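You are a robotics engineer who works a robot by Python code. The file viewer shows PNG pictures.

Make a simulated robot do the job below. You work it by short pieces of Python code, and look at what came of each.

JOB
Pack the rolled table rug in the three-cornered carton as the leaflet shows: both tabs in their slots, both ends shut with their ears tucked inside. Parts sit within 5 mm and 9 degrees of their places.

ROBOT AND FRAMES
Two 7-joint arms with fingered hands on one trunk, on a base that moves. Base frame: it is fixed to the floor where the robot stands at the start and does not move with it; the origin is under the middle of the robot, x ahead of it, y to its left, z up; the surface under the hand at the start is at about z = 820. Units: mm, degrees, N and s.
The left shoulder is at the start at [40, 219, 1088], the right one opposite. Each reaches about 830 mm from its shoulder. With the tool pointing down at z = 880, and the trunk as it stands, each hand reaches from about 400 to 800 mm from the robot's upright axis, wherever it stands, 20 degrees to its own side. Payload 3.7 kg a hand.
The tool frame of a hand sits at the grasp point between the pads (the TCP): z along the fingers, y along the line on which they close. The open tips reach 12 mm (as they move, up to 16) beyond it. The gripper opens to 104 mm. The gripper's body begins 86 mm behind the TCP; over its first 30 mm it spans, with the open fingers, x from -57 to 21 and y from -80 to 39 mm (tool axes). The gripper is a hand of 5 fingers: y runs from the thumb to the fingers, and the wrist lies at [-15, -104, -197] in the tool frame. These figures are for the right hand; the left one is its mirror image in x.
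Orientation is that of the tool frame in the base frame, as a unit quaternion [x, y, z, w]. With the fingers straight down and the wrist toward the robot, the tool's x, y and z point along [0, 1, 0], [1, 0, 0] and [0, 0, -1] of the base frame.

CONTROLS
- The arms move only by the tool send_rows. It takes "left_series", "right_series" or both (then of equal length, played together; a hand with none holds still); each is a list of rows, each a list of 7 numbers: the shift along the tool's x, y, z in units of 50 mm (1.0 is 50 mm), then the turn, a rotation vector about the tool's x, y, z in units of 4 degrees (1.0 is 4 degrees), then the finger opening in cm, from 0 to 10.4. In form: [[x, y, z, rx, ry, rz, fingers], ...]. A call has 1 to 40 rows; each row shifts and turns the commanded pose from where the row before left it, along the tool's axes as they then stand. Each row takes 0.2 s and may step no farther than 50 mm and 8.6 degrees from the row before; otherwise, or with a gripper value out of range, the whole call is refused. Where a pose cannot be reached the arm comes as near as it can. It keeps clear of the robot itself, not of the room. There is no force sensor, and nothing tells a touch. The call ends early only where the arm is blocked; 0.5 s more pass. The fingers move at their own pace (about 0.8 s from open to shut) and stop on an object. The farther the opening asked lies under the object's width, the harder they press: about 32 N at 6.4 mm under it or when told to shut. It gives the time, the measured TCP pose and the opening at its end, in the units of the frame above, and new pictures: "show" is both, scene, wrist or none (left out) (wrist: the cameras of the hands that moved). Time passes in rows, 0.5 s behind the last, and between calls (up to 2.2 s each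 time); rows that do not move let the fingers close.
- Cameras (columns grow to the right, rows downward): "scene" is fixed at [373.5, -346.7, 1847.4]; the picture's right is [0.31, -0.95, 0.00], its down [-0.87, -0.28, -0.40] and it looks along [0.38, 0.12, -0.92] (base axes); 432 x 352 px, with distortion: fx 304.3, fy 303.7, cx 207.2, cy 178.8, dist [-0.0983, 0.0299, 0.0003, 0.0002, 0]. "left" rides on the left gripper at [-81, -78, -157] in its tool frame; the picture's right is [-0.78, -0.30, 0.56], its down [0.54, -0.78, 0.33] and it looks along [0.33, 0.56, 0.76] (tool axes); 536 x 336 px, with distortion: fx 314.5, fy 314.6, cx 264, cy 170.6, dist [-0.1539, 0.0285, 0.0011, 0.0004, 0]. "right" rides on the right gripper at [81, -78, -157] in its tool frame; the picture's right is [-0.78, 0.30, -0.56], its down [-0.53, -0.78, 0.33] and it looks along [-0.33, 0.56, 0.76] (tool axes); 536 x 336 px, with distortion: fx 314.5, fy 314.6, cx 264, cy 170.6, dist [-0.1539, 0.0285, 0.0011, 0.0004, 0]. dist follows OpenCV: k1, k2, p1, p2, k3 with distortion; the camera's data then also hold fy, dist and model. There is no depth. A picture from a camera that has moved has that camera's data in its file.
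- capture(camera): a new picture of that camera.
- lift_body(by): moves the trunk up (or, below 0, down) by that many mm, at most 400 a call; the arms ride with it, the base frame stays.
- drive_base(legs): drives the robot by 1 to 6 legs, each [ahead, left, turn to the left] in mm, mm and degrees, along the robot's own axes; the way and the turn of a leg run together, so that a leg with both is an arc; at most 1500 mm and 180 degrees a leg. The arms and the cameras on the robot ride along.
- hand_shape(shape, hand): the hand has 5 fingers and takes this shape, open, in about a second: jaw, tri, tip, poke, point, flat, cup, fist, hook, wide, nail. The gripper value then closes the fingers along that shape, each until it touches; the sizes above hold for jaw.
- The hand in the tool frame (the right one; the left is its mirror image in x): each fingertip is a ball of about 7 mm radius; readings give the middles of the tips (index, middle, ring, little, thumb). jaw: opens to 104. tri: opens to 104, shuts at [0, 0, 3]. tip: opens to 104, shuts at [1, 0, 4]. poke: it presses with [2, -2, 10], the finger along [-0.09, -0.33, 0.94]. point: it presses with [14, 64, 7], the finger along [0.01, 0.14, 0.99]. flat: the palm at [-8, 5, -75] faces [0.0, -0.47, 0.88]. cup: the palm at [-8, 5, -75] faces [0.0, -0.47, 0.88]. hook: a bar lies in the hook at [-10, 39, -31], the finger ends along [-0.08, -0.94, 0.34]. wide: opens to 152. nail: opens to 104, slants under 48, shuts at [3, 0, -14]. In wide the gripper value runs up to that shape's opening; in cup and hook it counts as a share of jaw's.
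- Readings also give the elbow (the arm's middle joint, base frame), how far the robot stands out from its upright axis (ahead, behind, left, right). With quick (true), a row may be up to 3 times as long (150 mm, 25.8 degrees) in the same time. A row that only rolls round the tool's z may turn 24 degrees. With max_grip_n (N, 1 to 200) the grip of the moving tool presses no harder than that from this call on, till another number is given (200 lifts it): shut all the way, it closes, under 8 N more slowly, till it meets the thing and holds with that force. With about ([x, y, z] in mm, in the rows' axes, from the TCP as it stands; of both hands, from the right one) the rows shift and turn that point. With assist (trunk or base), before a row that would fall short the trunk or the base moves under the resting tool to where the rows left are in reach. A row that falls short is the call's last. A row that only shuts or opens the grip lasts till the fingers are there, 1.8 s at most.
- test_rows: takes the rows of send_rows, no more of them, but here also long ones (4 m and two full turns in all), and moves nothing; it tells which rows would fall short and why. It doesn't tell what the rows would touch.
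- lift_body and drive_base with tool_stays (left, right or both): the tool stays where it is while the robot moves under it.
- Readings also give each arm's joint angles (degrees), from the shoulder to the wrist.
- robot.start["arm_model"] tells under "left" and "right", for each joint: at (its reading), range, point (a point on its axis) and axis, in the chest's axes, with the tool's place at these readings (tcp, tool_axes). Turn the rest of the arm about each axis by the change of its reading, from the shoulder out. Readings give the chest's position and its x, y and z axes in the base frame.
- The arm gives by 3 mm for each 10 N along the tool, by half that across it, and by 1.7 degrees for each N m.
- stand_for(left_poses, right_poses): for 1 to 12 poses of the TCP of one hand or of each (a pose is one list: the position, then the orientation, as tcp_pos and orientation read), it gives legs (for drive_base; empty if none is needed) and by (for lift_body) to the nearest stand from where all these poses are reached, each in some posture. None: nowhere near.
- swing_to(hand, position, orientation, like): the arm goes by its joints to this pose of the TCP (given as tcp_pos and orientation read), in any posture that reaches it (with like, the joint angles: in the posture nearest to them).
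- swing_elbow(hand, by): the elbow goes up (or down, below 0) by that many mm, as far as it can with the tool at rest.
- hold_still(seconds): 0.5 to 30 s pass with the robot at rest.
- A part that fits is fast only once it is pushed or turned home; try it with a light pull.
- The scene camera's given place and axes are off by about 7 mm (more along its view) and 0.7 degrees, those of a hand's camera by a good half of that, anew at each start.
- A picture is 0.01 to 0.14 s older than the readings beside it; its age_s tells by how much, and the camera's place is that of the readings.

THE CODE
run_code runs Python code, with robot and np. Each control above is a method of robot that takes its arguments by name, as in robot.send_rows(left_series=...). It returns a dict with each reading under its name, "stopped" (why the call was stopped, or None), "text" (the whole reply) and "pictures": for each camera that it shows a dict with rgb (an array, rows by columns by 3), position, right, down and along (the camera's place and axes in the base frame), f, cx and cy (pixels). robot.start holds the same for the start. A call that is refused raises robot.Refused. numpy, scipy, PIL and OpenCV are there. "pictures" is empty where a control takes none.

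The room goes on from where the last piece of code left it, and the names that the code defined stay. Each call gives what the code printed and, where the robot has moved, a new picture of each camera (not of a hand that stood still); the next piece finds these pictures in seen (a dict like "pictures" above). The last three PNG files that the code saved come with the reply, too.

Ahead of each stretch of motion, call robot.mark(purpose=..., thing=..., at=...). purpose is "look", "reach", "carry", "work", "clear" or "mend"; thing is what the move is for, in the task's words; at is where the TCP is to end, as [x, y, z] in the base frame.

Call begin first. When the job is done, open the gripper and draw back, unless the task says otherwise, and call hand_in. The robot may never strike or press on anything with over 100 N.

Request:
begin()

```text
The code runs in /workdir/runs/start0.
t: 0.0
left_tcp_pos: [556.8, 155.3, 1118.4]
left_orientation: [0.706, 0.708, -0.001, -0.001]
left_width: 103.7
left_shape: jaw
left_fingertips: [[-5.9, 58.0, 3.1], [10.8, 58.7, 4.0], [28.1, 60.5, 0.9], [43.2, 56.6, -18.2], [-0.7, -59.4, 2.2]]
left_joint angles: [92.4, 26.0, -46.9, 86.6, 55.4, -110.5, 42.2]
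left_elbow: [329.6, 345.7, 1116.0]
right_tcp_pos: [462.8, -193.9, 1103.0]
right_orientation: [0.707, 0.707, 0.0, -0.001]
right_width: 103.7
right_shape: jaw
right_fingertips: [[6.6, 57.7, 2.8], [-10.6, 58.9, 4.1], [-28.0, 59.3, 0.2], [-42.5, 56.4, -19.4], [-0.9, -59.2, 2.3]]
right_joint angles: [93.0, 42.5, -49.1, 110.4, -108.8, 112.6, -124.8]
right_elbow: [282.8, -423.8, 1113.8]
trunk travel left (down, up): [-325.0, 146.0]
robot x, y, heading: [1.9, -3.9, -0.1]
stands out: [632.0, 386.0, 424.0, 500.0]
chest position: [1.7, 0.2, 1086.7]
chest axes: [[1.0, 0.0, -0.0023], [0.0, 1.0, 0.0004], [0.0023, -0.0004, 1.0]]
at 0 s; pictures: scene, right, left
```

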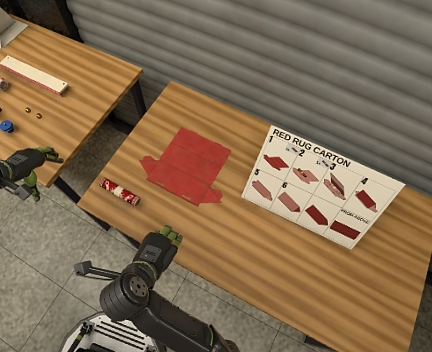

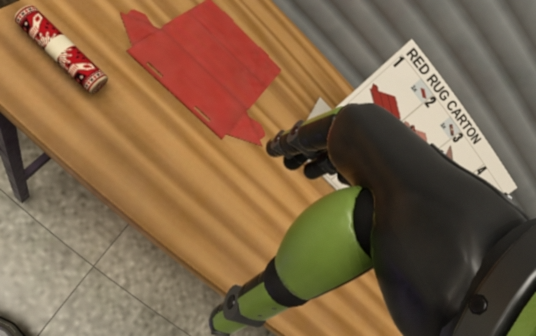

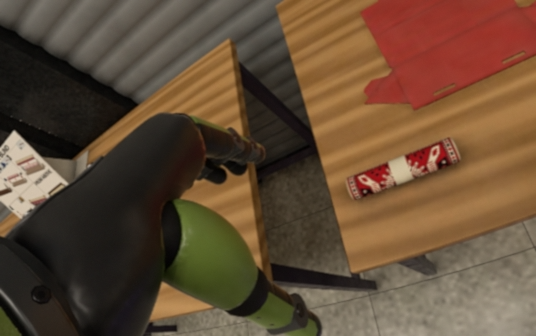

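```python
from PIL import Image
import cv2, json
print(robot.start.keys())
P=robot.start['pictures']
for k,v in P.items():
    print(k,{a:b for a,b in v.items() if a!='rgb'})
print(robot.start['arm_model'])
def up(rgb,box,s,name):
    im=Image.fromarray(rgb).crop(box); im=im.resize((im.width*s,im.height*s),Image.BICUBIC); im.save(name)
up(P['scene']['rgb'],(235,115,415,255),7,'a.png')
up(P['scene']['rgb'],(85,110,245,230),7,'b.png')
up(P['right']['rgb'],(0,0,536,336),2,'c.png')
```

```text
dict_keys(['stopped', 'text', 't', 'left_tcp_pos', 'left_orientation', 'left_width', 'left_shape', 'left_fingertips', 'left_joint angles', 'left_elbow', 'right_tcp_pos', 'right_orientation', 'right_width', 'right_shape', 'right_fingertips', 'right_joint angles', 'right_elbow', 'trunk travel left (down, up)', 'robot x, y, heading', 'stands out', 'chest position', 'chest axes', 'pictures', 'arm_model'])
scene {'position': array([ 373.5, -346.7, 1847.4]), 'right': array([ 0.3071, -0.9517,  0.    ]), 'down': array([-0.8717, -0.2813, -0.4013]), 'along': array([ 0.3819,  0.1232, -0.916 ]), 'f': 304.3, 'cx': 207.2, 'cy': 178.8, 'fy': 303.7, 'dist': array([-0.0983,  0.0299,  0.0003,  0.0002,  0.    ]), 'model': 'radial', 'age_s': 0.066}
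right {'position': array([ 382.9, -112.2, 1259.9]), 'right': array([ 0.2966, -0.7776,  0.5543]), 'down': array([-0.7775, -0.5337, -0.3327]), 'along': array([ 0.5546, -0.3322, -0.7629]), 'f': 314.5, 'cx': 264.0, 'cy': 170.6, 'fy': 314.6, 'dist': array([-0.1539,  0.0285,  0.0011,  0.0004,  0.    ]), 'model': 'radial', 'age_s': 0.044}
left {'position': array([ 479.1,   72.7, 1277.5]), 'right': array([-0.2962, -0.7763, -0.5565]), 'down': array([-0.7779,  0.5341, -0.331 ]), 'along': array([ 0.5541,  0.3349, -0.7622]), 'f': 314.5, 'cx': 264.0, 'cy': 170.6, 'fy': 314.6, 'dist': array([-0.1539,  0.0285,  0.0011,  0.0004,  0.    ]), 'model': 'radial', 'age_s': 0.034}
{'left': {'at': [92.43, 25.97, -46.88, 86.57, 55.38, -110.48, 42.24], 'range': [[-66.0, 170.0], [-23.0, 147.0], [-147.0, 147.0], [2.0, 144.0], [-164.0, 164.0], [-115.0, 115.0], [-172.0, 172.0]], 'point': [[37.5, 151.0, 0.6], [37.5, 219.5, 0.6], [123.0, 261.2, 4.4], [328.2, 345.3, 27.3], [377.8, 296.0, 92.7], [445.9, 170.8, 231.8], [479.1, 170.8, 187.9]], 'axis': [[0.0, -1.0, 0.0004], [-0.0447, 0.0004, 0.999], [-0.8981, -0.438, -0.0401], [0.3317, -0.6148, -0.7156], [-0.342, 0.6285, -0.6985], [-0.535, -0.7414, -0.4051], [-0.604, 0.0004, 0.797]], 'slides': [False, False, False, False, False, False, False], 'tcp': [550.9, 155.7, 34.8], 'tool_axes': [[-0.001, 1.0, -0.0013], [1.0, 0.001, 0.0027], [0.0027, -0.0013, -1.0]]}, 'right': {'at': [92.98, 42.47, -49.1, 110.43, -108.82, 112.6, -124.8], 'range': [[-66.0, 170.0], [-23.0, 147.0], [-147.0, 147.0], [2.0, 144.0], [-164.0, 164.0], [-115.0, 115.0], [-172.0, 172.0]], 'point': [[37.5, -150.2, 0.7], [37.5, -218.8, 0.8], [107.6, -283.0, 4.6], [280.6, -421.8, 27.2], [315.3, -359.5, 91.2], [352.6, -208.5, 215.5], [385.8, -208.5, 171.7]], 'axis': [[0.0, -1.0, 0.0004], [0.0543, -0.0004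, -0.9985], [0.7366, -0.6752, 0.0403], [-0.4824, -0.4827, 0.7309], [0.1872, 0.7584, 0.6244], [-0.6543, 0.5704, -0.4966], [0.6045, -0.0002, -0.7966]], 'slides': [False, False, False, False, False, False, False], 'tcp': [457.7, -193.5, 18.6], 'tool_axes': [[-0.0003, 1.0, -0.0004], [1.0, 0.0003, 0.0034], [0.0034, -0.0004, -1.0]]}}
at 0 s; pictures: a.png, b.png, c.png
```

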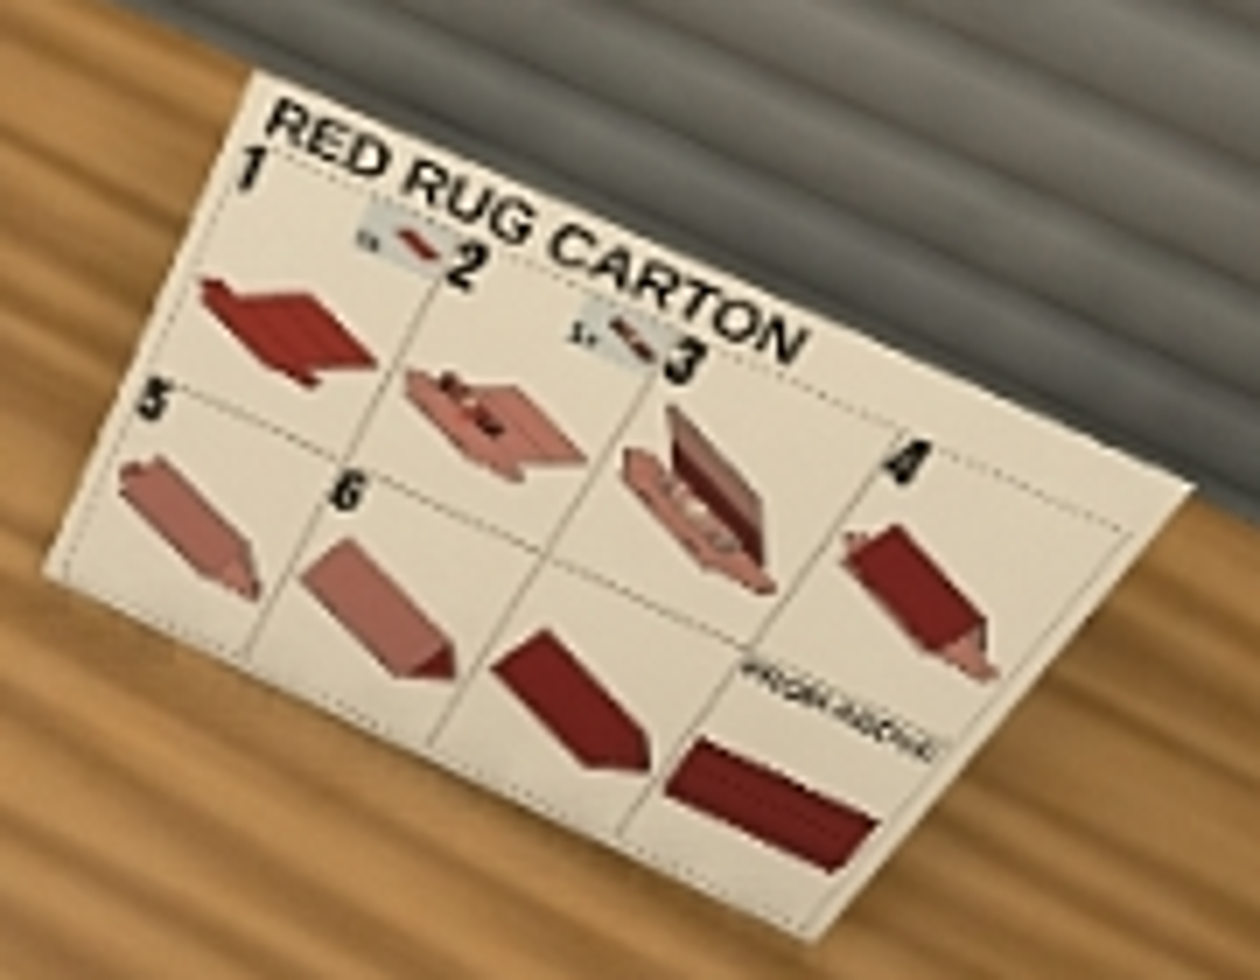

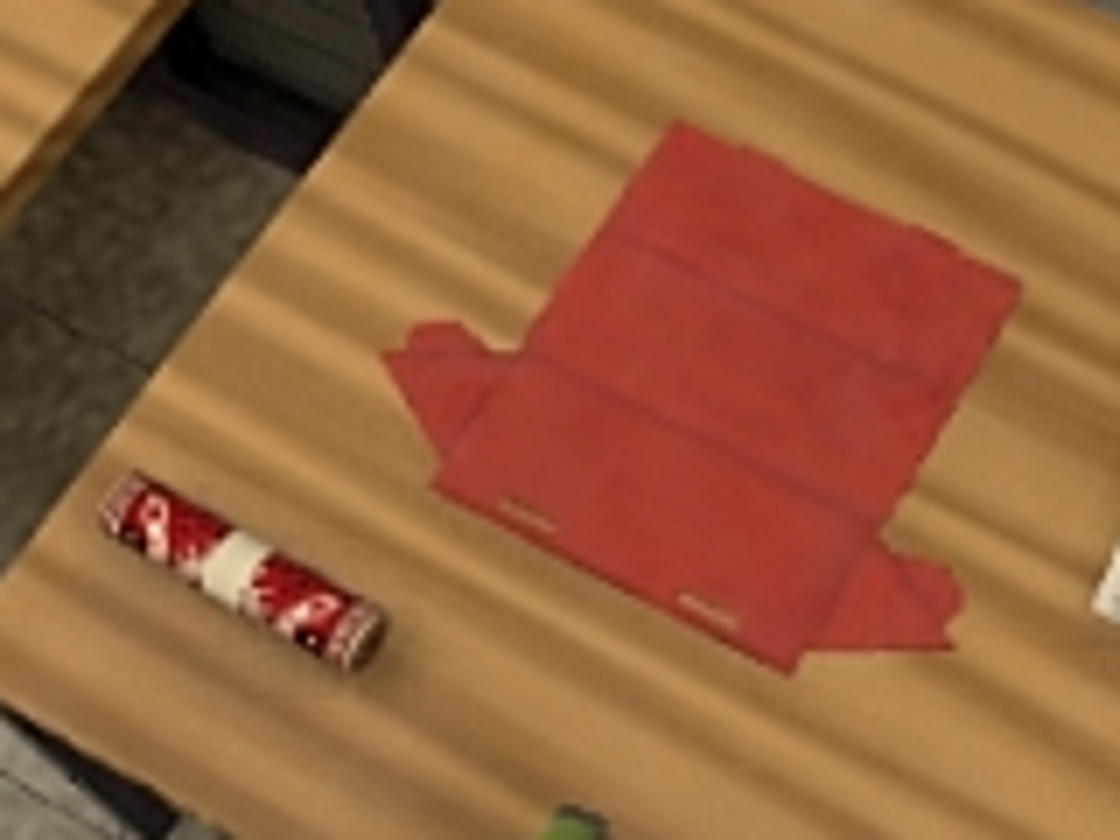

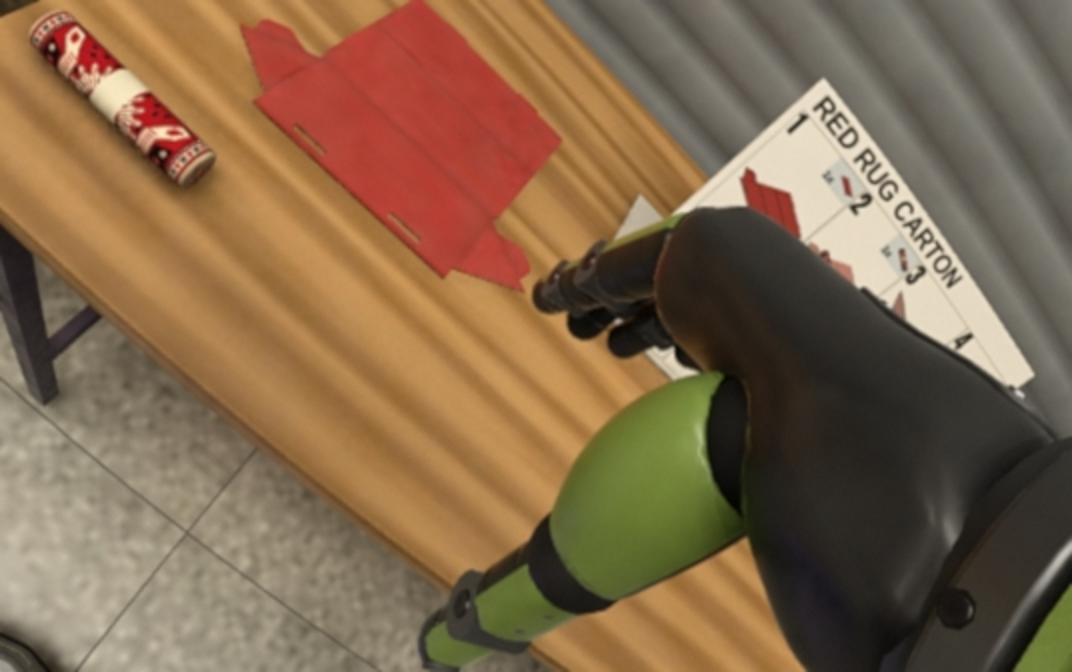

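```python
from scipy.spatial.transform import Rotation as Rot
def Kd(c): return np.array([[c['f'],0,c['cx']],[0,c.get('fy',c['f']),c['cy']],[0,0,1.]]), np.array(c['dist'],float)
def Rc(c): return np.array([c['right'],c['down'],c['along']],float)
def proj(c,X):
    X=np.atleast_2d(np.array(X,float)); p=(X-c['position'])@Rc(c).T
    x=p[:,0]/p[:,2]; y=p[:,1]/p[:,2]; k1,k2,p1,p2,k3=c['dist']; r2=x*x+y*y
    s=1+k1*r2+k2*r2*r2+k3*r2**3
    xd=x*s+2*p1*x*y+p2*(r2+2*x*x); yd=y*s+p1*(r2+2*y*y)+2*p2*x*y
    return np.stack([c['f']*xd+c['cx'],c.get('fy',c['f'])*yd+c['cy']],1)
def ray(c,uv):
    K,d=Kd(c); uv=np.array(uv,float).reshape(-1,1,2)
    n=cv2.undistortPointsIter(uv,K,d,None,None,(3,50,1e-9)).reshape(-1,2)
    r=np.c_[n,np.ones(len(n))]@Rc(c); return r/np.linalg.norm(r,axis=1,keepdims=True)
def back(c,uv,z):
    r=ray(c,uv); t=(z-c['position'][2])/r[:,2]; return c['position']+r*t[:,None]
def tri(obs):
    A=np.zeros((3,3));b=np.zeros(3)
    for c,uv in obs:
        r=ray(c,uv)[0];M=np.eye(3)-np.outer(r,r);A+=M;b+=M@c['position']
    X=np.linalg.solve(A,b); return X,[np.round(proj(c,X)[0]-uv,1) for c,uv in obs]
def avg(cam,n=8):
    L=[robot.capture(camera=cam)['pictures'][cam] for i in range(n)]
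    c=dict(L[-1]); c['rgb']=np.mean([l['rgb'].astype(float) for l in L],0).round().astype(np.uint8); return c
def ortho(c,z,x0,x1,y0,y1,s=3,grid=20):
    xs=np.arange(x1,x0,-1/s); ys=np.arange(y1,y0,-1/s)
    XX,YY=np.meshgrid(xs,ys,indexing='ij')
    uv=proj(c,np.c_[XX.ravel(),YY.ravel(),np.full(XX.size,z)]).reshape(*XX.shape,2).astype(np.float32)
    im=cv2.remap(c['rgb'],uv[...,0],uv[...,1],cv2.INTER_CUBIC)
    if grid:
        for x in np.arange(np.ceil(x0/grid)*grid,x1,grid):
            r=int((x1-x)*s); cv2.line(im,(0,r),(12,r),(255,255,255),1); cv2.putText(im,str(int(x)),(14,r+4),0,0.4,(255,255,255),1)
            for y in np.arange(np.ceil(y0/grid)*grid,y1,grid):
                cv2.circle(im,(int((y1-y)*s),r),1,(0,255,255),-1)
        for y in np.arange(np.ceil(y0/grid)*grid,y1,grid):
            q=int((y1-y)*s); cv2.line(im,(q,0),(q,12),(255,255,255),1); cv2.putText(im,str(int(y)),(q-14,24),0,0.4,(255,255,255),1)
    return im
S0=avg('scene',12);R0=avg('right',12);L0=avg('left',12)
for n,c in (('a',S0),('b',R0),('c',L0)):
    Image.fromarray(ortho(c,820,440,920,-320,200,2)).save(n+'.png')
```

```text
at 0 s; pictures: a.png, b.png, c.png
```

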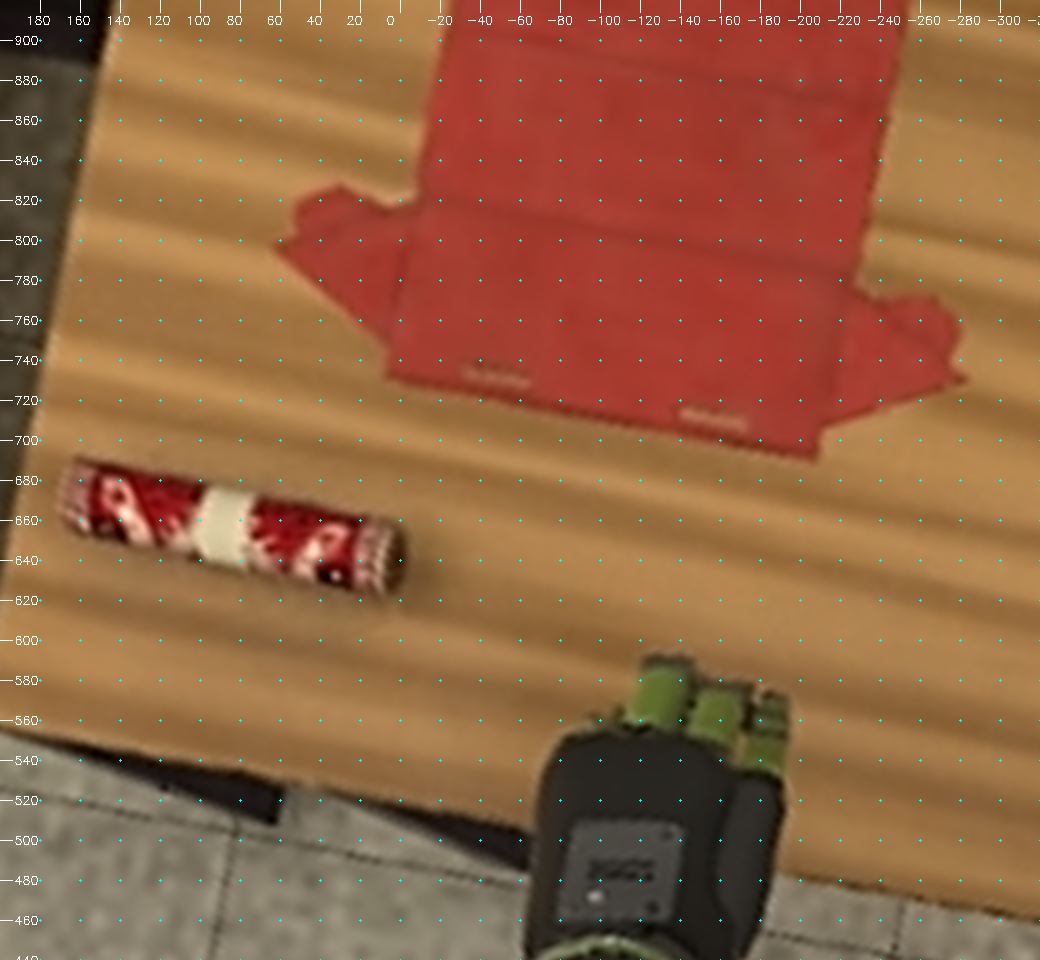

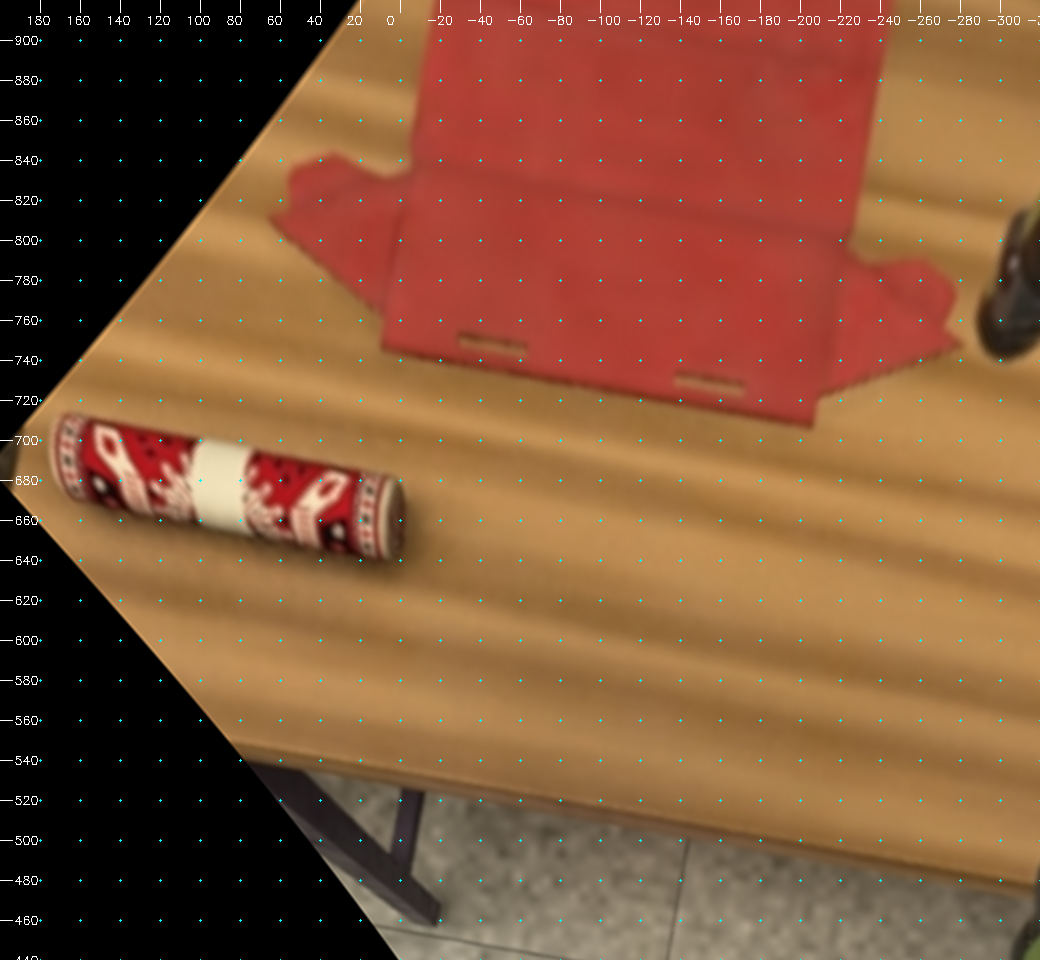

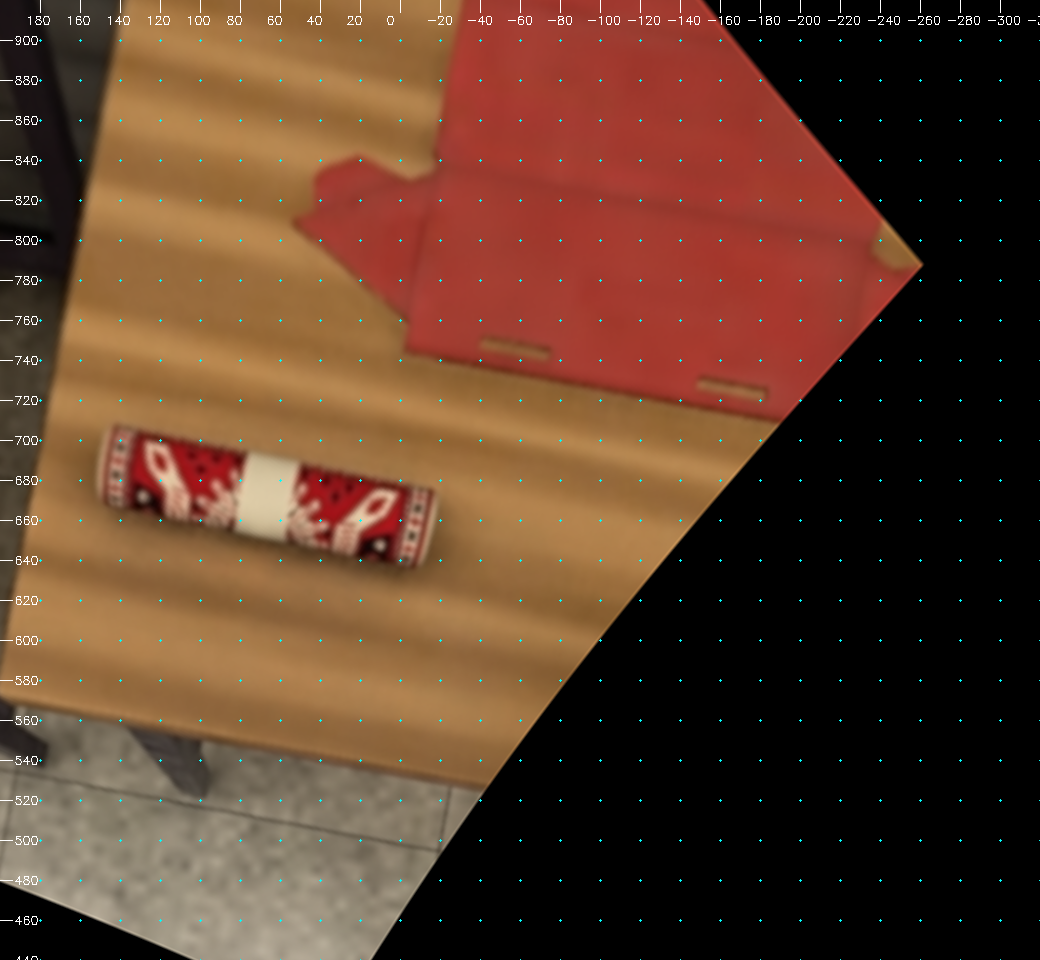

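```python
src=np.array([[255,68],[1195,487],[815,942],[42,572]])/7+np.array([235,115])-0.5
W,H=1500,1000
M=cv2.getPerspectiveTransform(src.astype(np.float32),np.float32([[0,0],[W,0],[W,H],[0,H]]))
Image.fromarray(cv2.warpPerspective(S0['rgb'],M,(W,H),flags=cv2.INTER_LANCZOS4)).save('a.png')
Image.fromarray(ortho(R0,820,690,1020,-320,100,3)).save('b.png')
Image.fromarray(ortho(S0,820,690,1020,-320,100,3)).save('c.png')
```

```text
at 0 s; pictures: a.png, b.png, c.png
```

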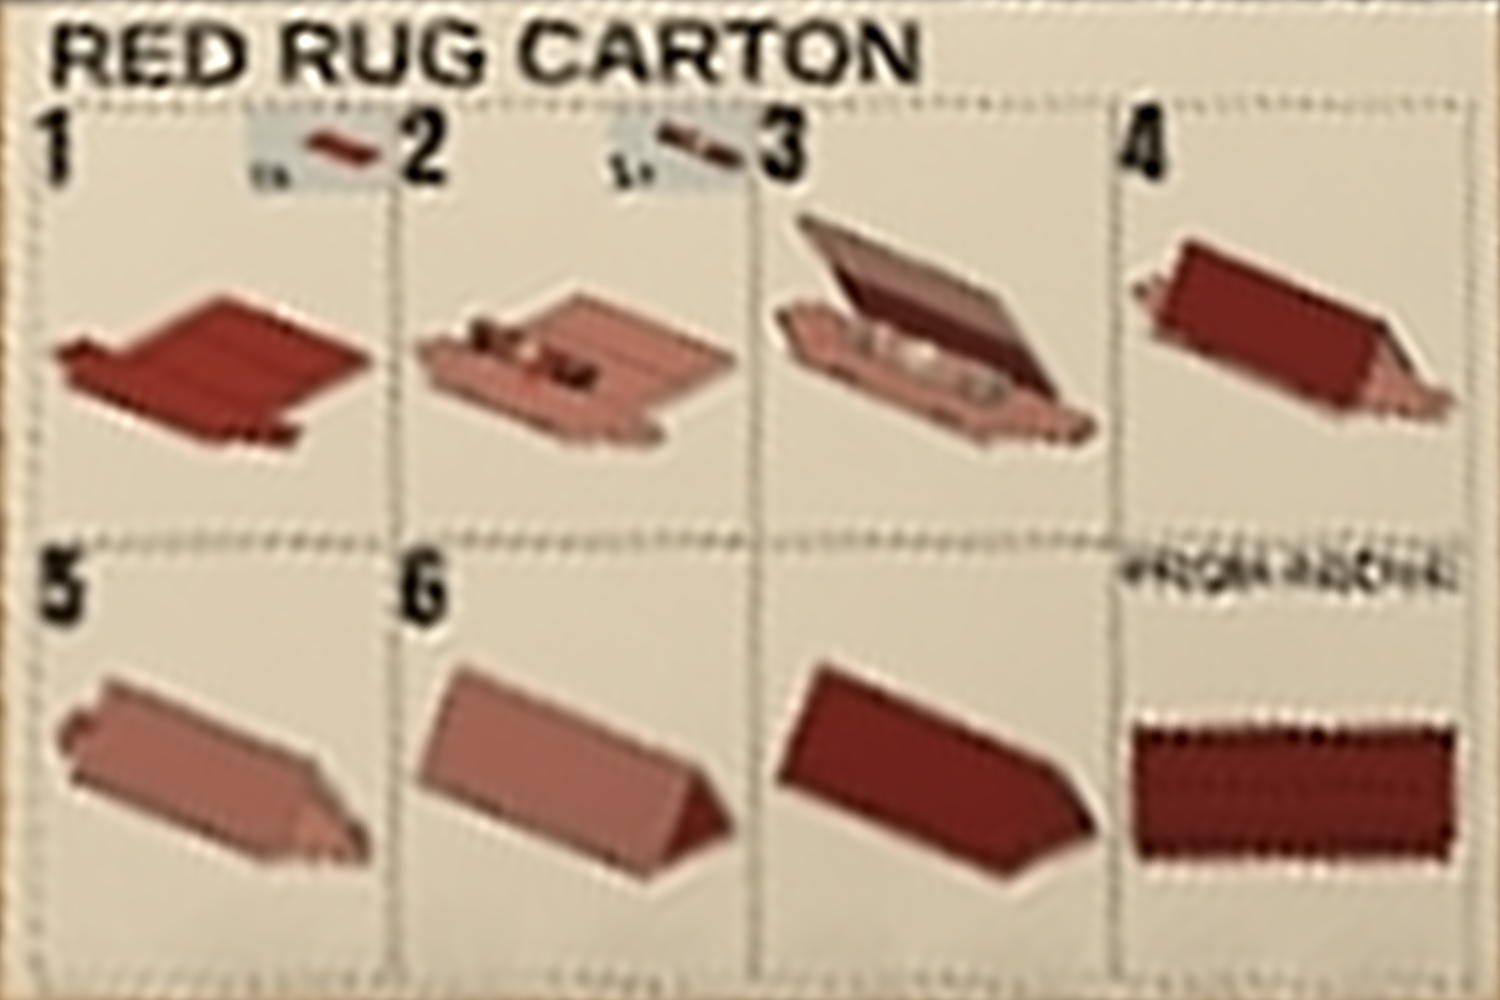

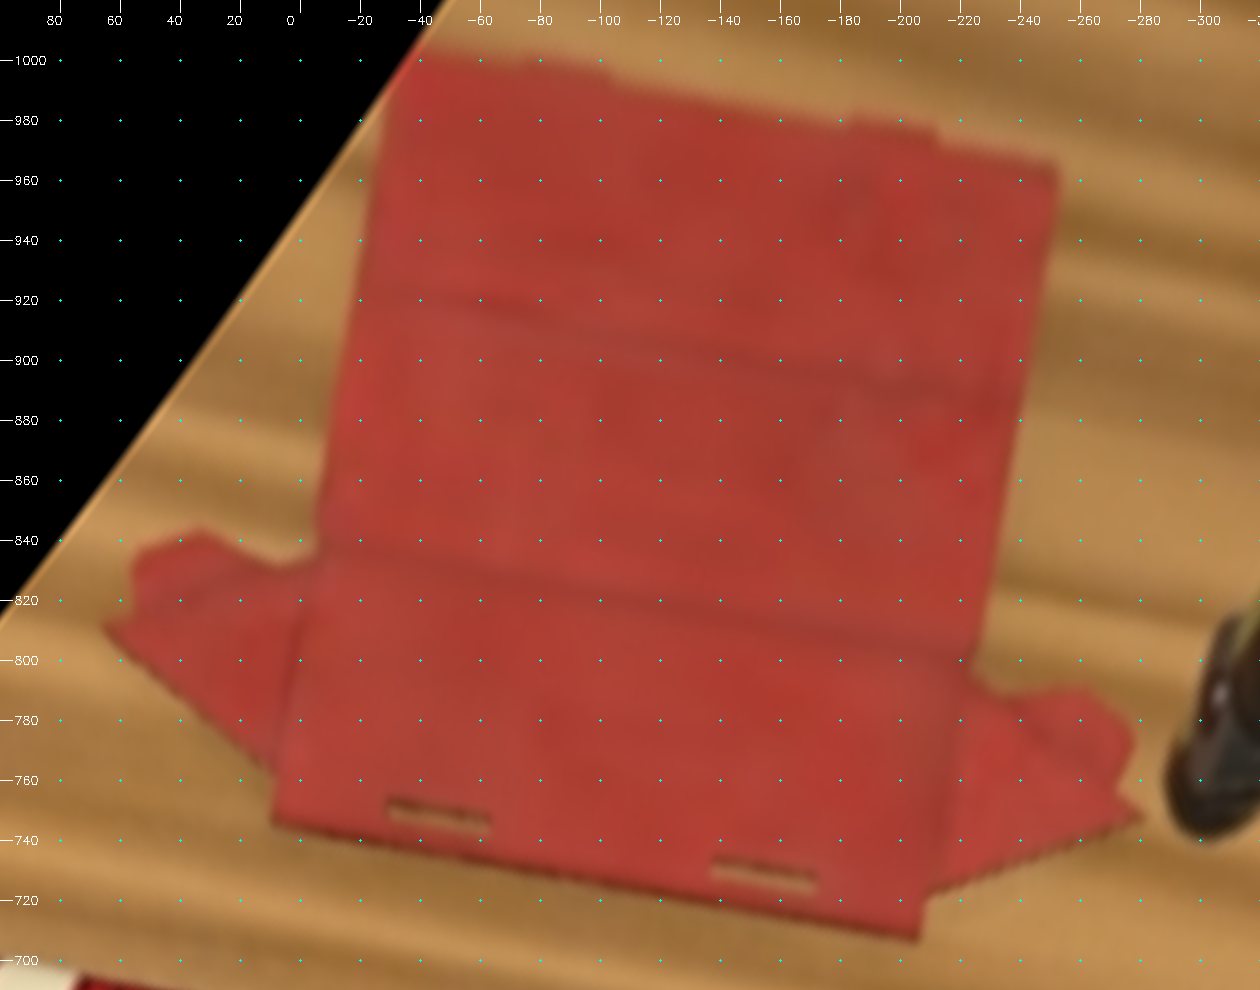

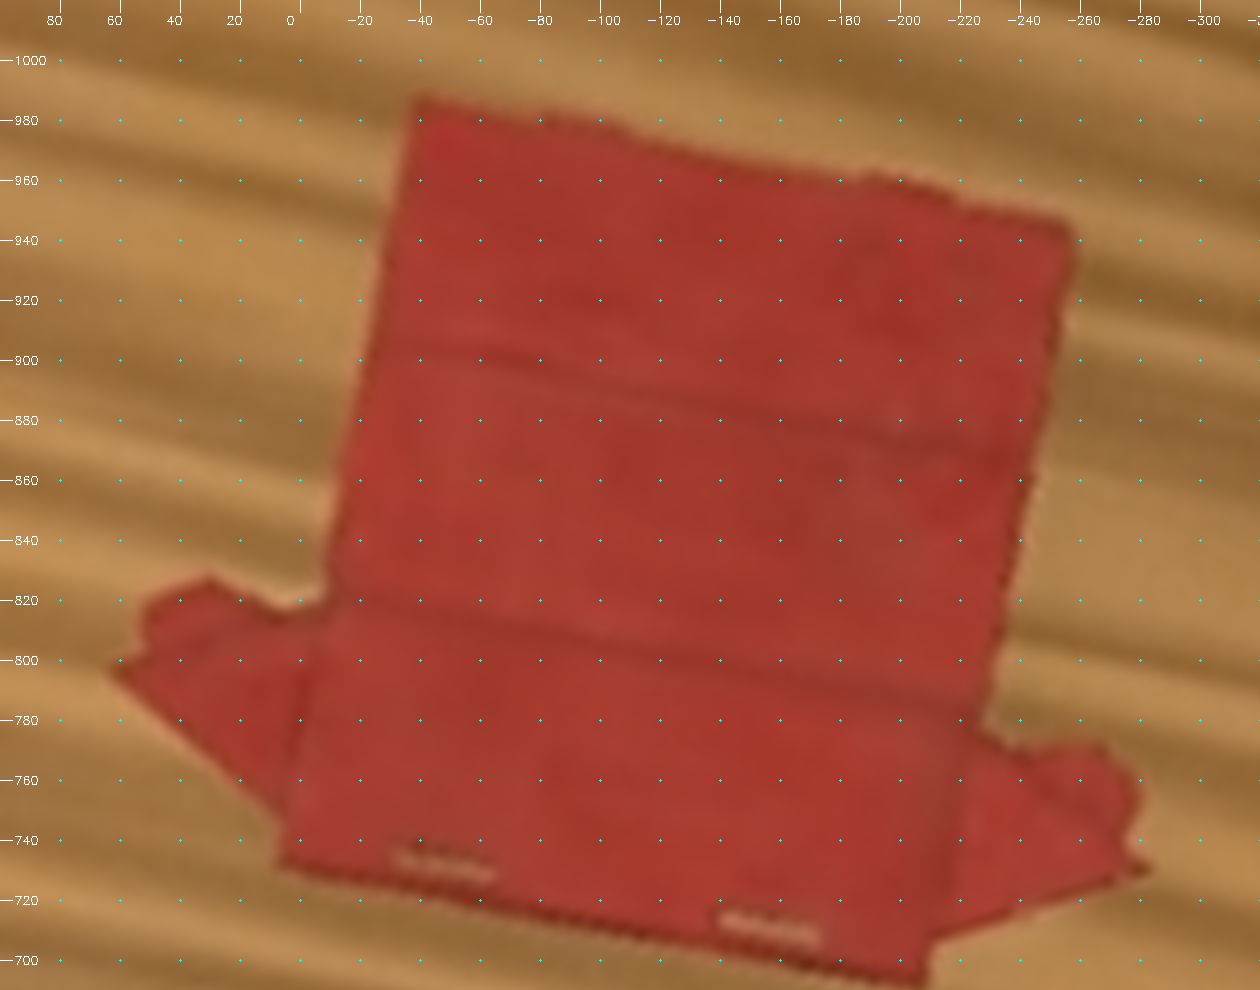

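```python
up(S0['rgb'],(0,140,260,352),4,'a.png')
up(L0['rgb'],(240,0,536,336),3,'b.png')
def px(c,y,x,z=820): return proj(c,[x,y,z])[0]
pts={'FL':[(S0,7,731),(R0,9,746),(L0,-2.5,744)],'apexL':[(S0,64,796),(R0,66,811),(L0,54,809)],'slotL':[(S0,-48,731),(R0,-46,748),(L0,-57.5,746)],'slotR':[(S0,-157,711),(R0,-154.5,728.5),(L0,-166,726)],'FR':[(S0,-209,690),(R0,-206.5,706)]}
for k,v in pts.items():
    print(k,tri([(c,px(c,y,x)) for c,y,x in v]))
for z in (0,200,300): print(z,back(S0,[[100,315],[70,330],[125,335],[60,350]],z).round())
print('corners',back(S0,[[76,207],[171,81],[143,70],[40,196],[290,340]],825).round())
print('legfoot',back(R0,[[23,200]],0).round())
```

```text
FL (array([725.53857554,   0.96247153, 845.06844765]), [array([-0.3, -1. ]), array([0.7, 0.3]), array([1.9, 1.6])])
apexL (array([786.67723415,  54.80523588, 846.47982477]), [array([-0.2, -0.5]), array([ 0.7, -0.2]), array([1.1, 1.2])])
slotL (array([727.24302023, -51.40203763, 844.16615237]), [array([-0.5, -1.4]), array([0.7, 0.9]), array([2.4, 1.8])])
slotR (array([ 710.89640143, -155.89547479,  839.33182966]), [array([-0.7, -2. ]), array([1. , 2.1]), array([2.3, 2. ])])
FR (array([ 688.78808349, -206.77635034,  837.00399336]), [array([-0.9, -1.4]), array([0.9, 3.4])])
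0 [[151. 222.   0.]
 [ 20. 351.   0.]
 [101.  45.   0.]
 [-92. 359.   0.]]
200 [[175. 160. 200.]
 [ 59. 276. 200.]
 [131.   3. 200.]
 [-42. 282. 200.]]
300 [[187. 129. 300.]
 [ 78. 238. 300.]
 [145. -19. 300.]
 [-16. 244. 300.]]
corners [[ 550.  205.  825.]
 [1192.   82.  825.]
 [1215.  224.  825.]
 [ 545.  356.  825.]
 [ 365. -616.  825.]]
legfoot [[604. 160.   0.]]
at 0 s; pictures: a.png, b.png
```

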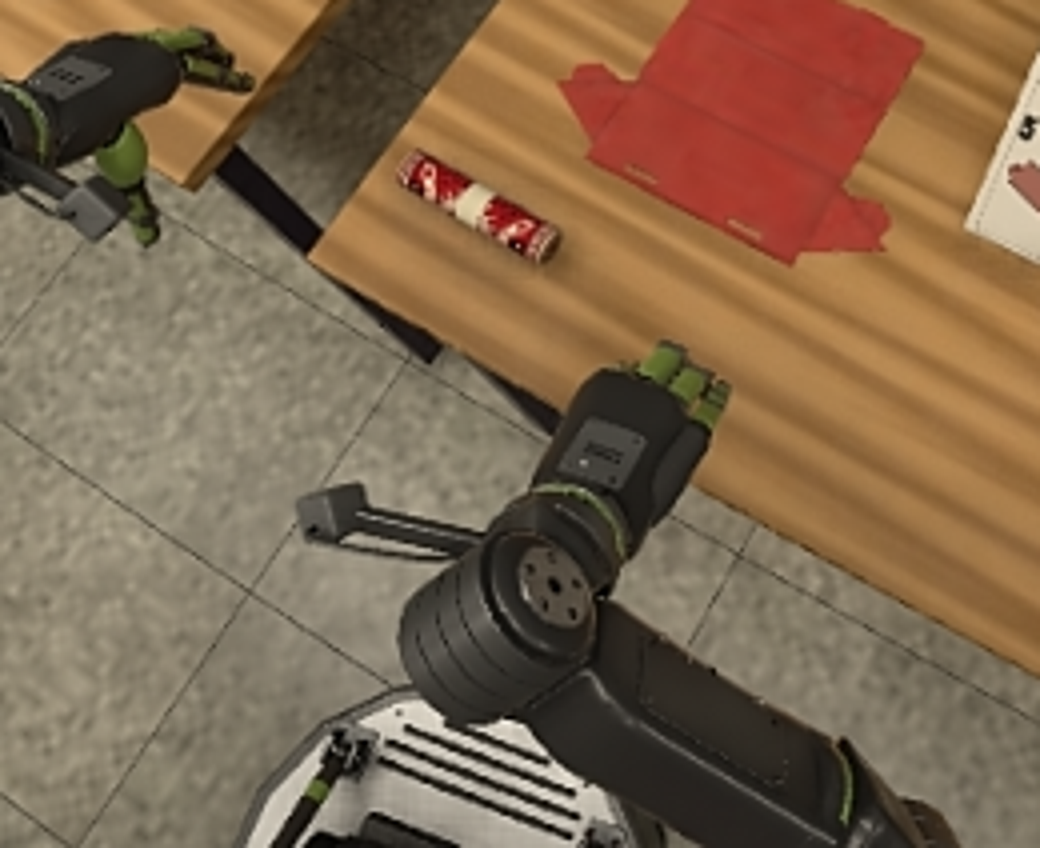

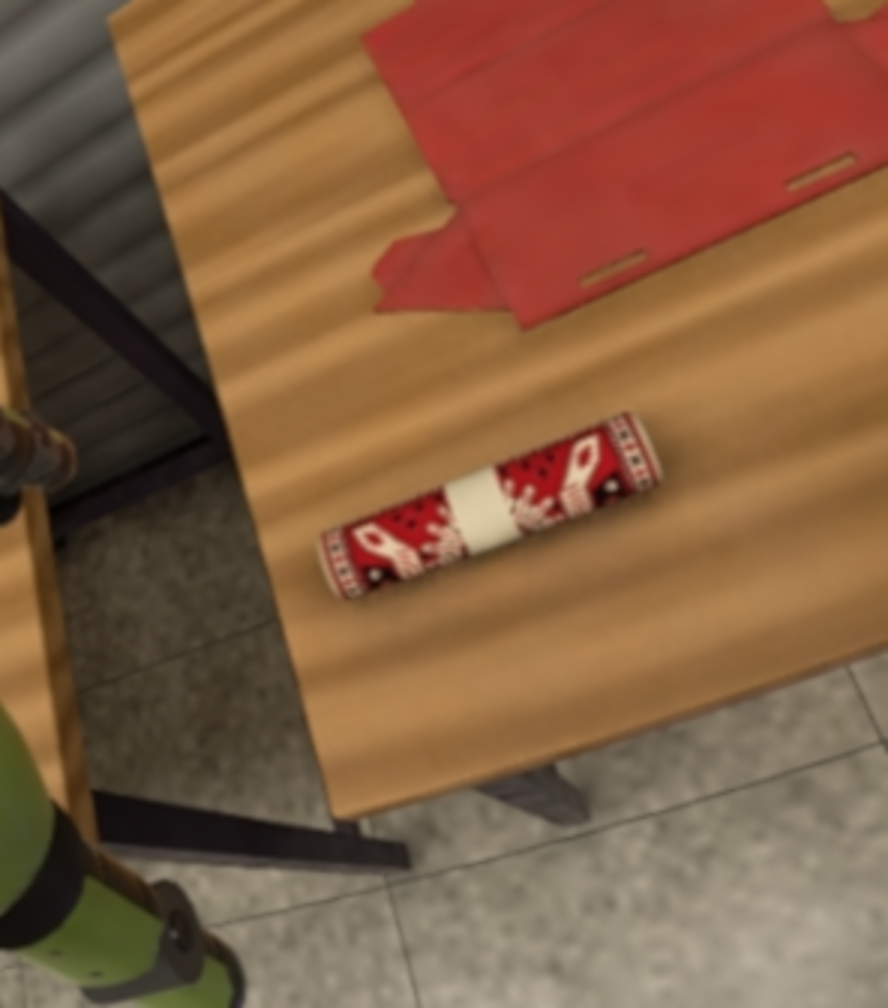

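```python
print('TL',tri([(S0,src[0]),(R0,np.array([823,78])/2)]))
print('TR',tri([(S0,src[1]),(R0,np.array([1034,377])/2)]))
print('BL,BR',back(S0,src[[3,2]],835).round())
AM=robot.start['arm_model']
st=dict(robot.start)
def nrm(v): v=np.array(v,float); return v/np.linalg.norm(v)
def fk(h,q,s=None,full=False):
    s=s or st; m=AM[h]; R=np.eye(3); t=np.zeros(3); pts=[]
    for i in range(7):
        a=nrm(m['axis'][i]); p=np.array(m['point'][i]); pts.append(R@p+t)
        Ri=Rot.from_rotvec(a*np.radians(q[i]-m['at'][i])).as_matrix()
        t=R@(p-Ri@p)+t; R=R@Ri
    C=np.array(s['chest axes']).T; c=np.array(s['chest position'])
    pos=C@(R@np.array(m['tcp'])+t)+c; Rt=C@R@np.array(m['tool_axes']).T
    return (pos,Rt,[C@p+c for p in pts]) if full else (pos,Rt)
from scipy.optimize import least_squares
def ik(h,pos,R,q0=None,s=None):
    s=s or st; q0=np.array(q0 if q0 is not None else s[h+'_joint angles'],float); rg=np.array(AM[h]['range'])
    def f(q):
        p,Rt=fk(h,q,s); return np.r_[p-pos,np.degrees(Rot.from_matrix(Rt@R.T).as_rotvec())*3,(q-q0)*0.01]
    r=least_squares(f,np.clip(q0,rg[:,0]+3.1,rg[:,1]-3.1),bounds=(rg[:,0]+3,rg[:,1]-3)); return r.x,np.linalg.norm(r.fun[:6])
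for h in('left','right'): print(fk(h,st[h+'_joint angles'])[0],st[h+'_tcp_pos'])
def meas(h,s=None):
    s=s or st; return np.array(s[h+'_tcp_pos'],float),Rot.from_quat(s[h+'_orientation']).as_matrix()
cmd={h:meas(h) for h in('left','right')}; wid={'left':10.4,'right':10.4}
DOWN=np.array([[0,1,0],[1,0,0],[0,0,-1.]]).T
def Rx(a): return Rot.from_euler('x',a,degrees=True).as_matrix()
def Ry(a): return Rot.from_euler('y',a,degrees=True).as_matrix()
def Rz(a): return Rot.from_euler('z',a,degrees=True).as_matrix()
CO=np.array([807,-113,835.]); PSI=-10.3
def W(u,v,w): return CO+Rz(PSI)@np.array([u,v,w],float)
def Cc(X): return (np.array(X)-CO)@Rz(PSI)
def ori(yaw=0,pitch=0,roll=0):
    # yaw about up; pitch>0: fingers point ahead; roll>0: fingers point to the left (all before yaw)
    return Rz(PSI+yaw)@Rx(roll)@Ry(-pitch)@DOWN
s2=dict(st); s2['chest position']=W(-550,0,0)*[1,1,0]+[0,0,1087]; s2['chest axes']=Rz(PSI).T
for h,p,o in [('right',(170,-50,5),ori()),('right',(150,-50,5),ori()),('right',(170,-50,5),ori(0,15)),('left',(-160,195,20),ori()),('left',(-41,0,20),ori()),('left',(-41,135,5),ori(-20)),('right',(-30,-150,5),ori(-30)),('left',(-30,150,5),ori(30))]:
    q,e=ik(h,W(*p),o,s=s2); print(h,p,q.round(),round(e,1))
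```

```text
TL (array([ 924.40775826, -366.50595417, 1084.15886785]), [array([-1.1, -1.4]), array([0.7, 2.9])])
TR (array([ 858.08490853, -780.26892825, 1080.23799553]), [array([-1. , -2.6]), array([0.4, 3.6])])
BL,BR [[ 768. -344.  835.]
 [ 698. -752.  835.]]
[ 552.558819    156.09432685 1119.91089585] [556.8, 155.3, 1118.4]
[ 459.479765   -193.55747282 1104.30326857] [462.8, -193.9, 1103.0]
right (170, -50, 5) [  80.   -2.  -70.   29. -132.   59. -146.] 0.0
right (150, -50, 5) [  78.    4.  -71.   44. -135.   64. -139.] 0.0
right (170, -50, 5) [  74.   10.  -74.   55. -151.   56. -124.] 0.0
left (-160, 195, 20) [ 51.  57. -56. 139.  42. -93.  69.] 0.0
left (-41, 0, 20) [ 65.  15. -66. 100.  31. -98.  68.] 0.0
left (-41, 135, 5) [ 56.  41. -56. 110.  47. -78.  37.] 0.0
right (-30, -150, 5) [  67.   32.  -70.  105. -145.  104.  -90.] 0.0
left (-30, 150, 5) [  60.   29.  -61.  105.   28. -108.   83.] 0.0
at 0 s; pictures: none, as the robot has not moved
```

```python
views=[('scene',S0,None),('right',R0,meas('right')),('left',L0,meas('left'))]
robot.mark(purpose='reach',thing='rolled table rug',at=[650,65,860])
r=robot.drive_base(legs=[[262,10,-10.2]]); st=r; print(r['text'])
S1=avg('scene',6);R1=avg('right',6);L1=avg('left',6)
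views+=[('right',R1,meas('right')),('left',L1,meas('left'))]
```

```text
t: 2.7
left_tcp_pos: [834.0, 39.6, 1118.9]
left_orientation: [0.768, 0.641, -0.001, -0.001]
left_width: 103.7
left_shape: jaw
left_fingertips: [[-5.9, 58.0, 3.1], [10.8, 58.7, 4.0], [28.1, 60.5, 0.9], [43.2, 56.6, -18.2], [-0.7, -59.4, 2.2]]
left_joint angles: [92.4, 26.0, -46.9, 86.6, 55.4, -110.5, 42.2]
left_elbow: [644.8, 267.5, 1112.4]
right_tcp_pos: [678.4, -286.4, 1102.4]
right_orientation: [0.768, 0.641, -0.001, -0.002]
right_width: 103.7
right_shape: jaw
right_fingertips: [[6.6, 57.7, 2.8], [-10.6, 58.9, 4.1], [-28.0, 59.3, 0.2], [-42.5, 56.4, -19.4], [-0.9, -59.2, 2.3]]
right_joint angles: [93.0, 42.4, -49.1, 110.4, -108.8, 112.6, -124.7]
right_elbow: [463.5, -479.5, 1114.8]
trunk travel left (down, up): [-325.0, 146.0]
robot x, y, heading: [259.4, -11.6, -10.3]
stands out: [632.0, 386.0, 424.0, 500.0]
chest position: [261.3, -15.1, 1087.5]
chest axes: [[0.9838, -0.1795, -0.0023], [0.1795, 0.9838, 0.0004], [0.0022, -0.0008, 1.0]]
at 3 s; pictures: scene, right, left
```

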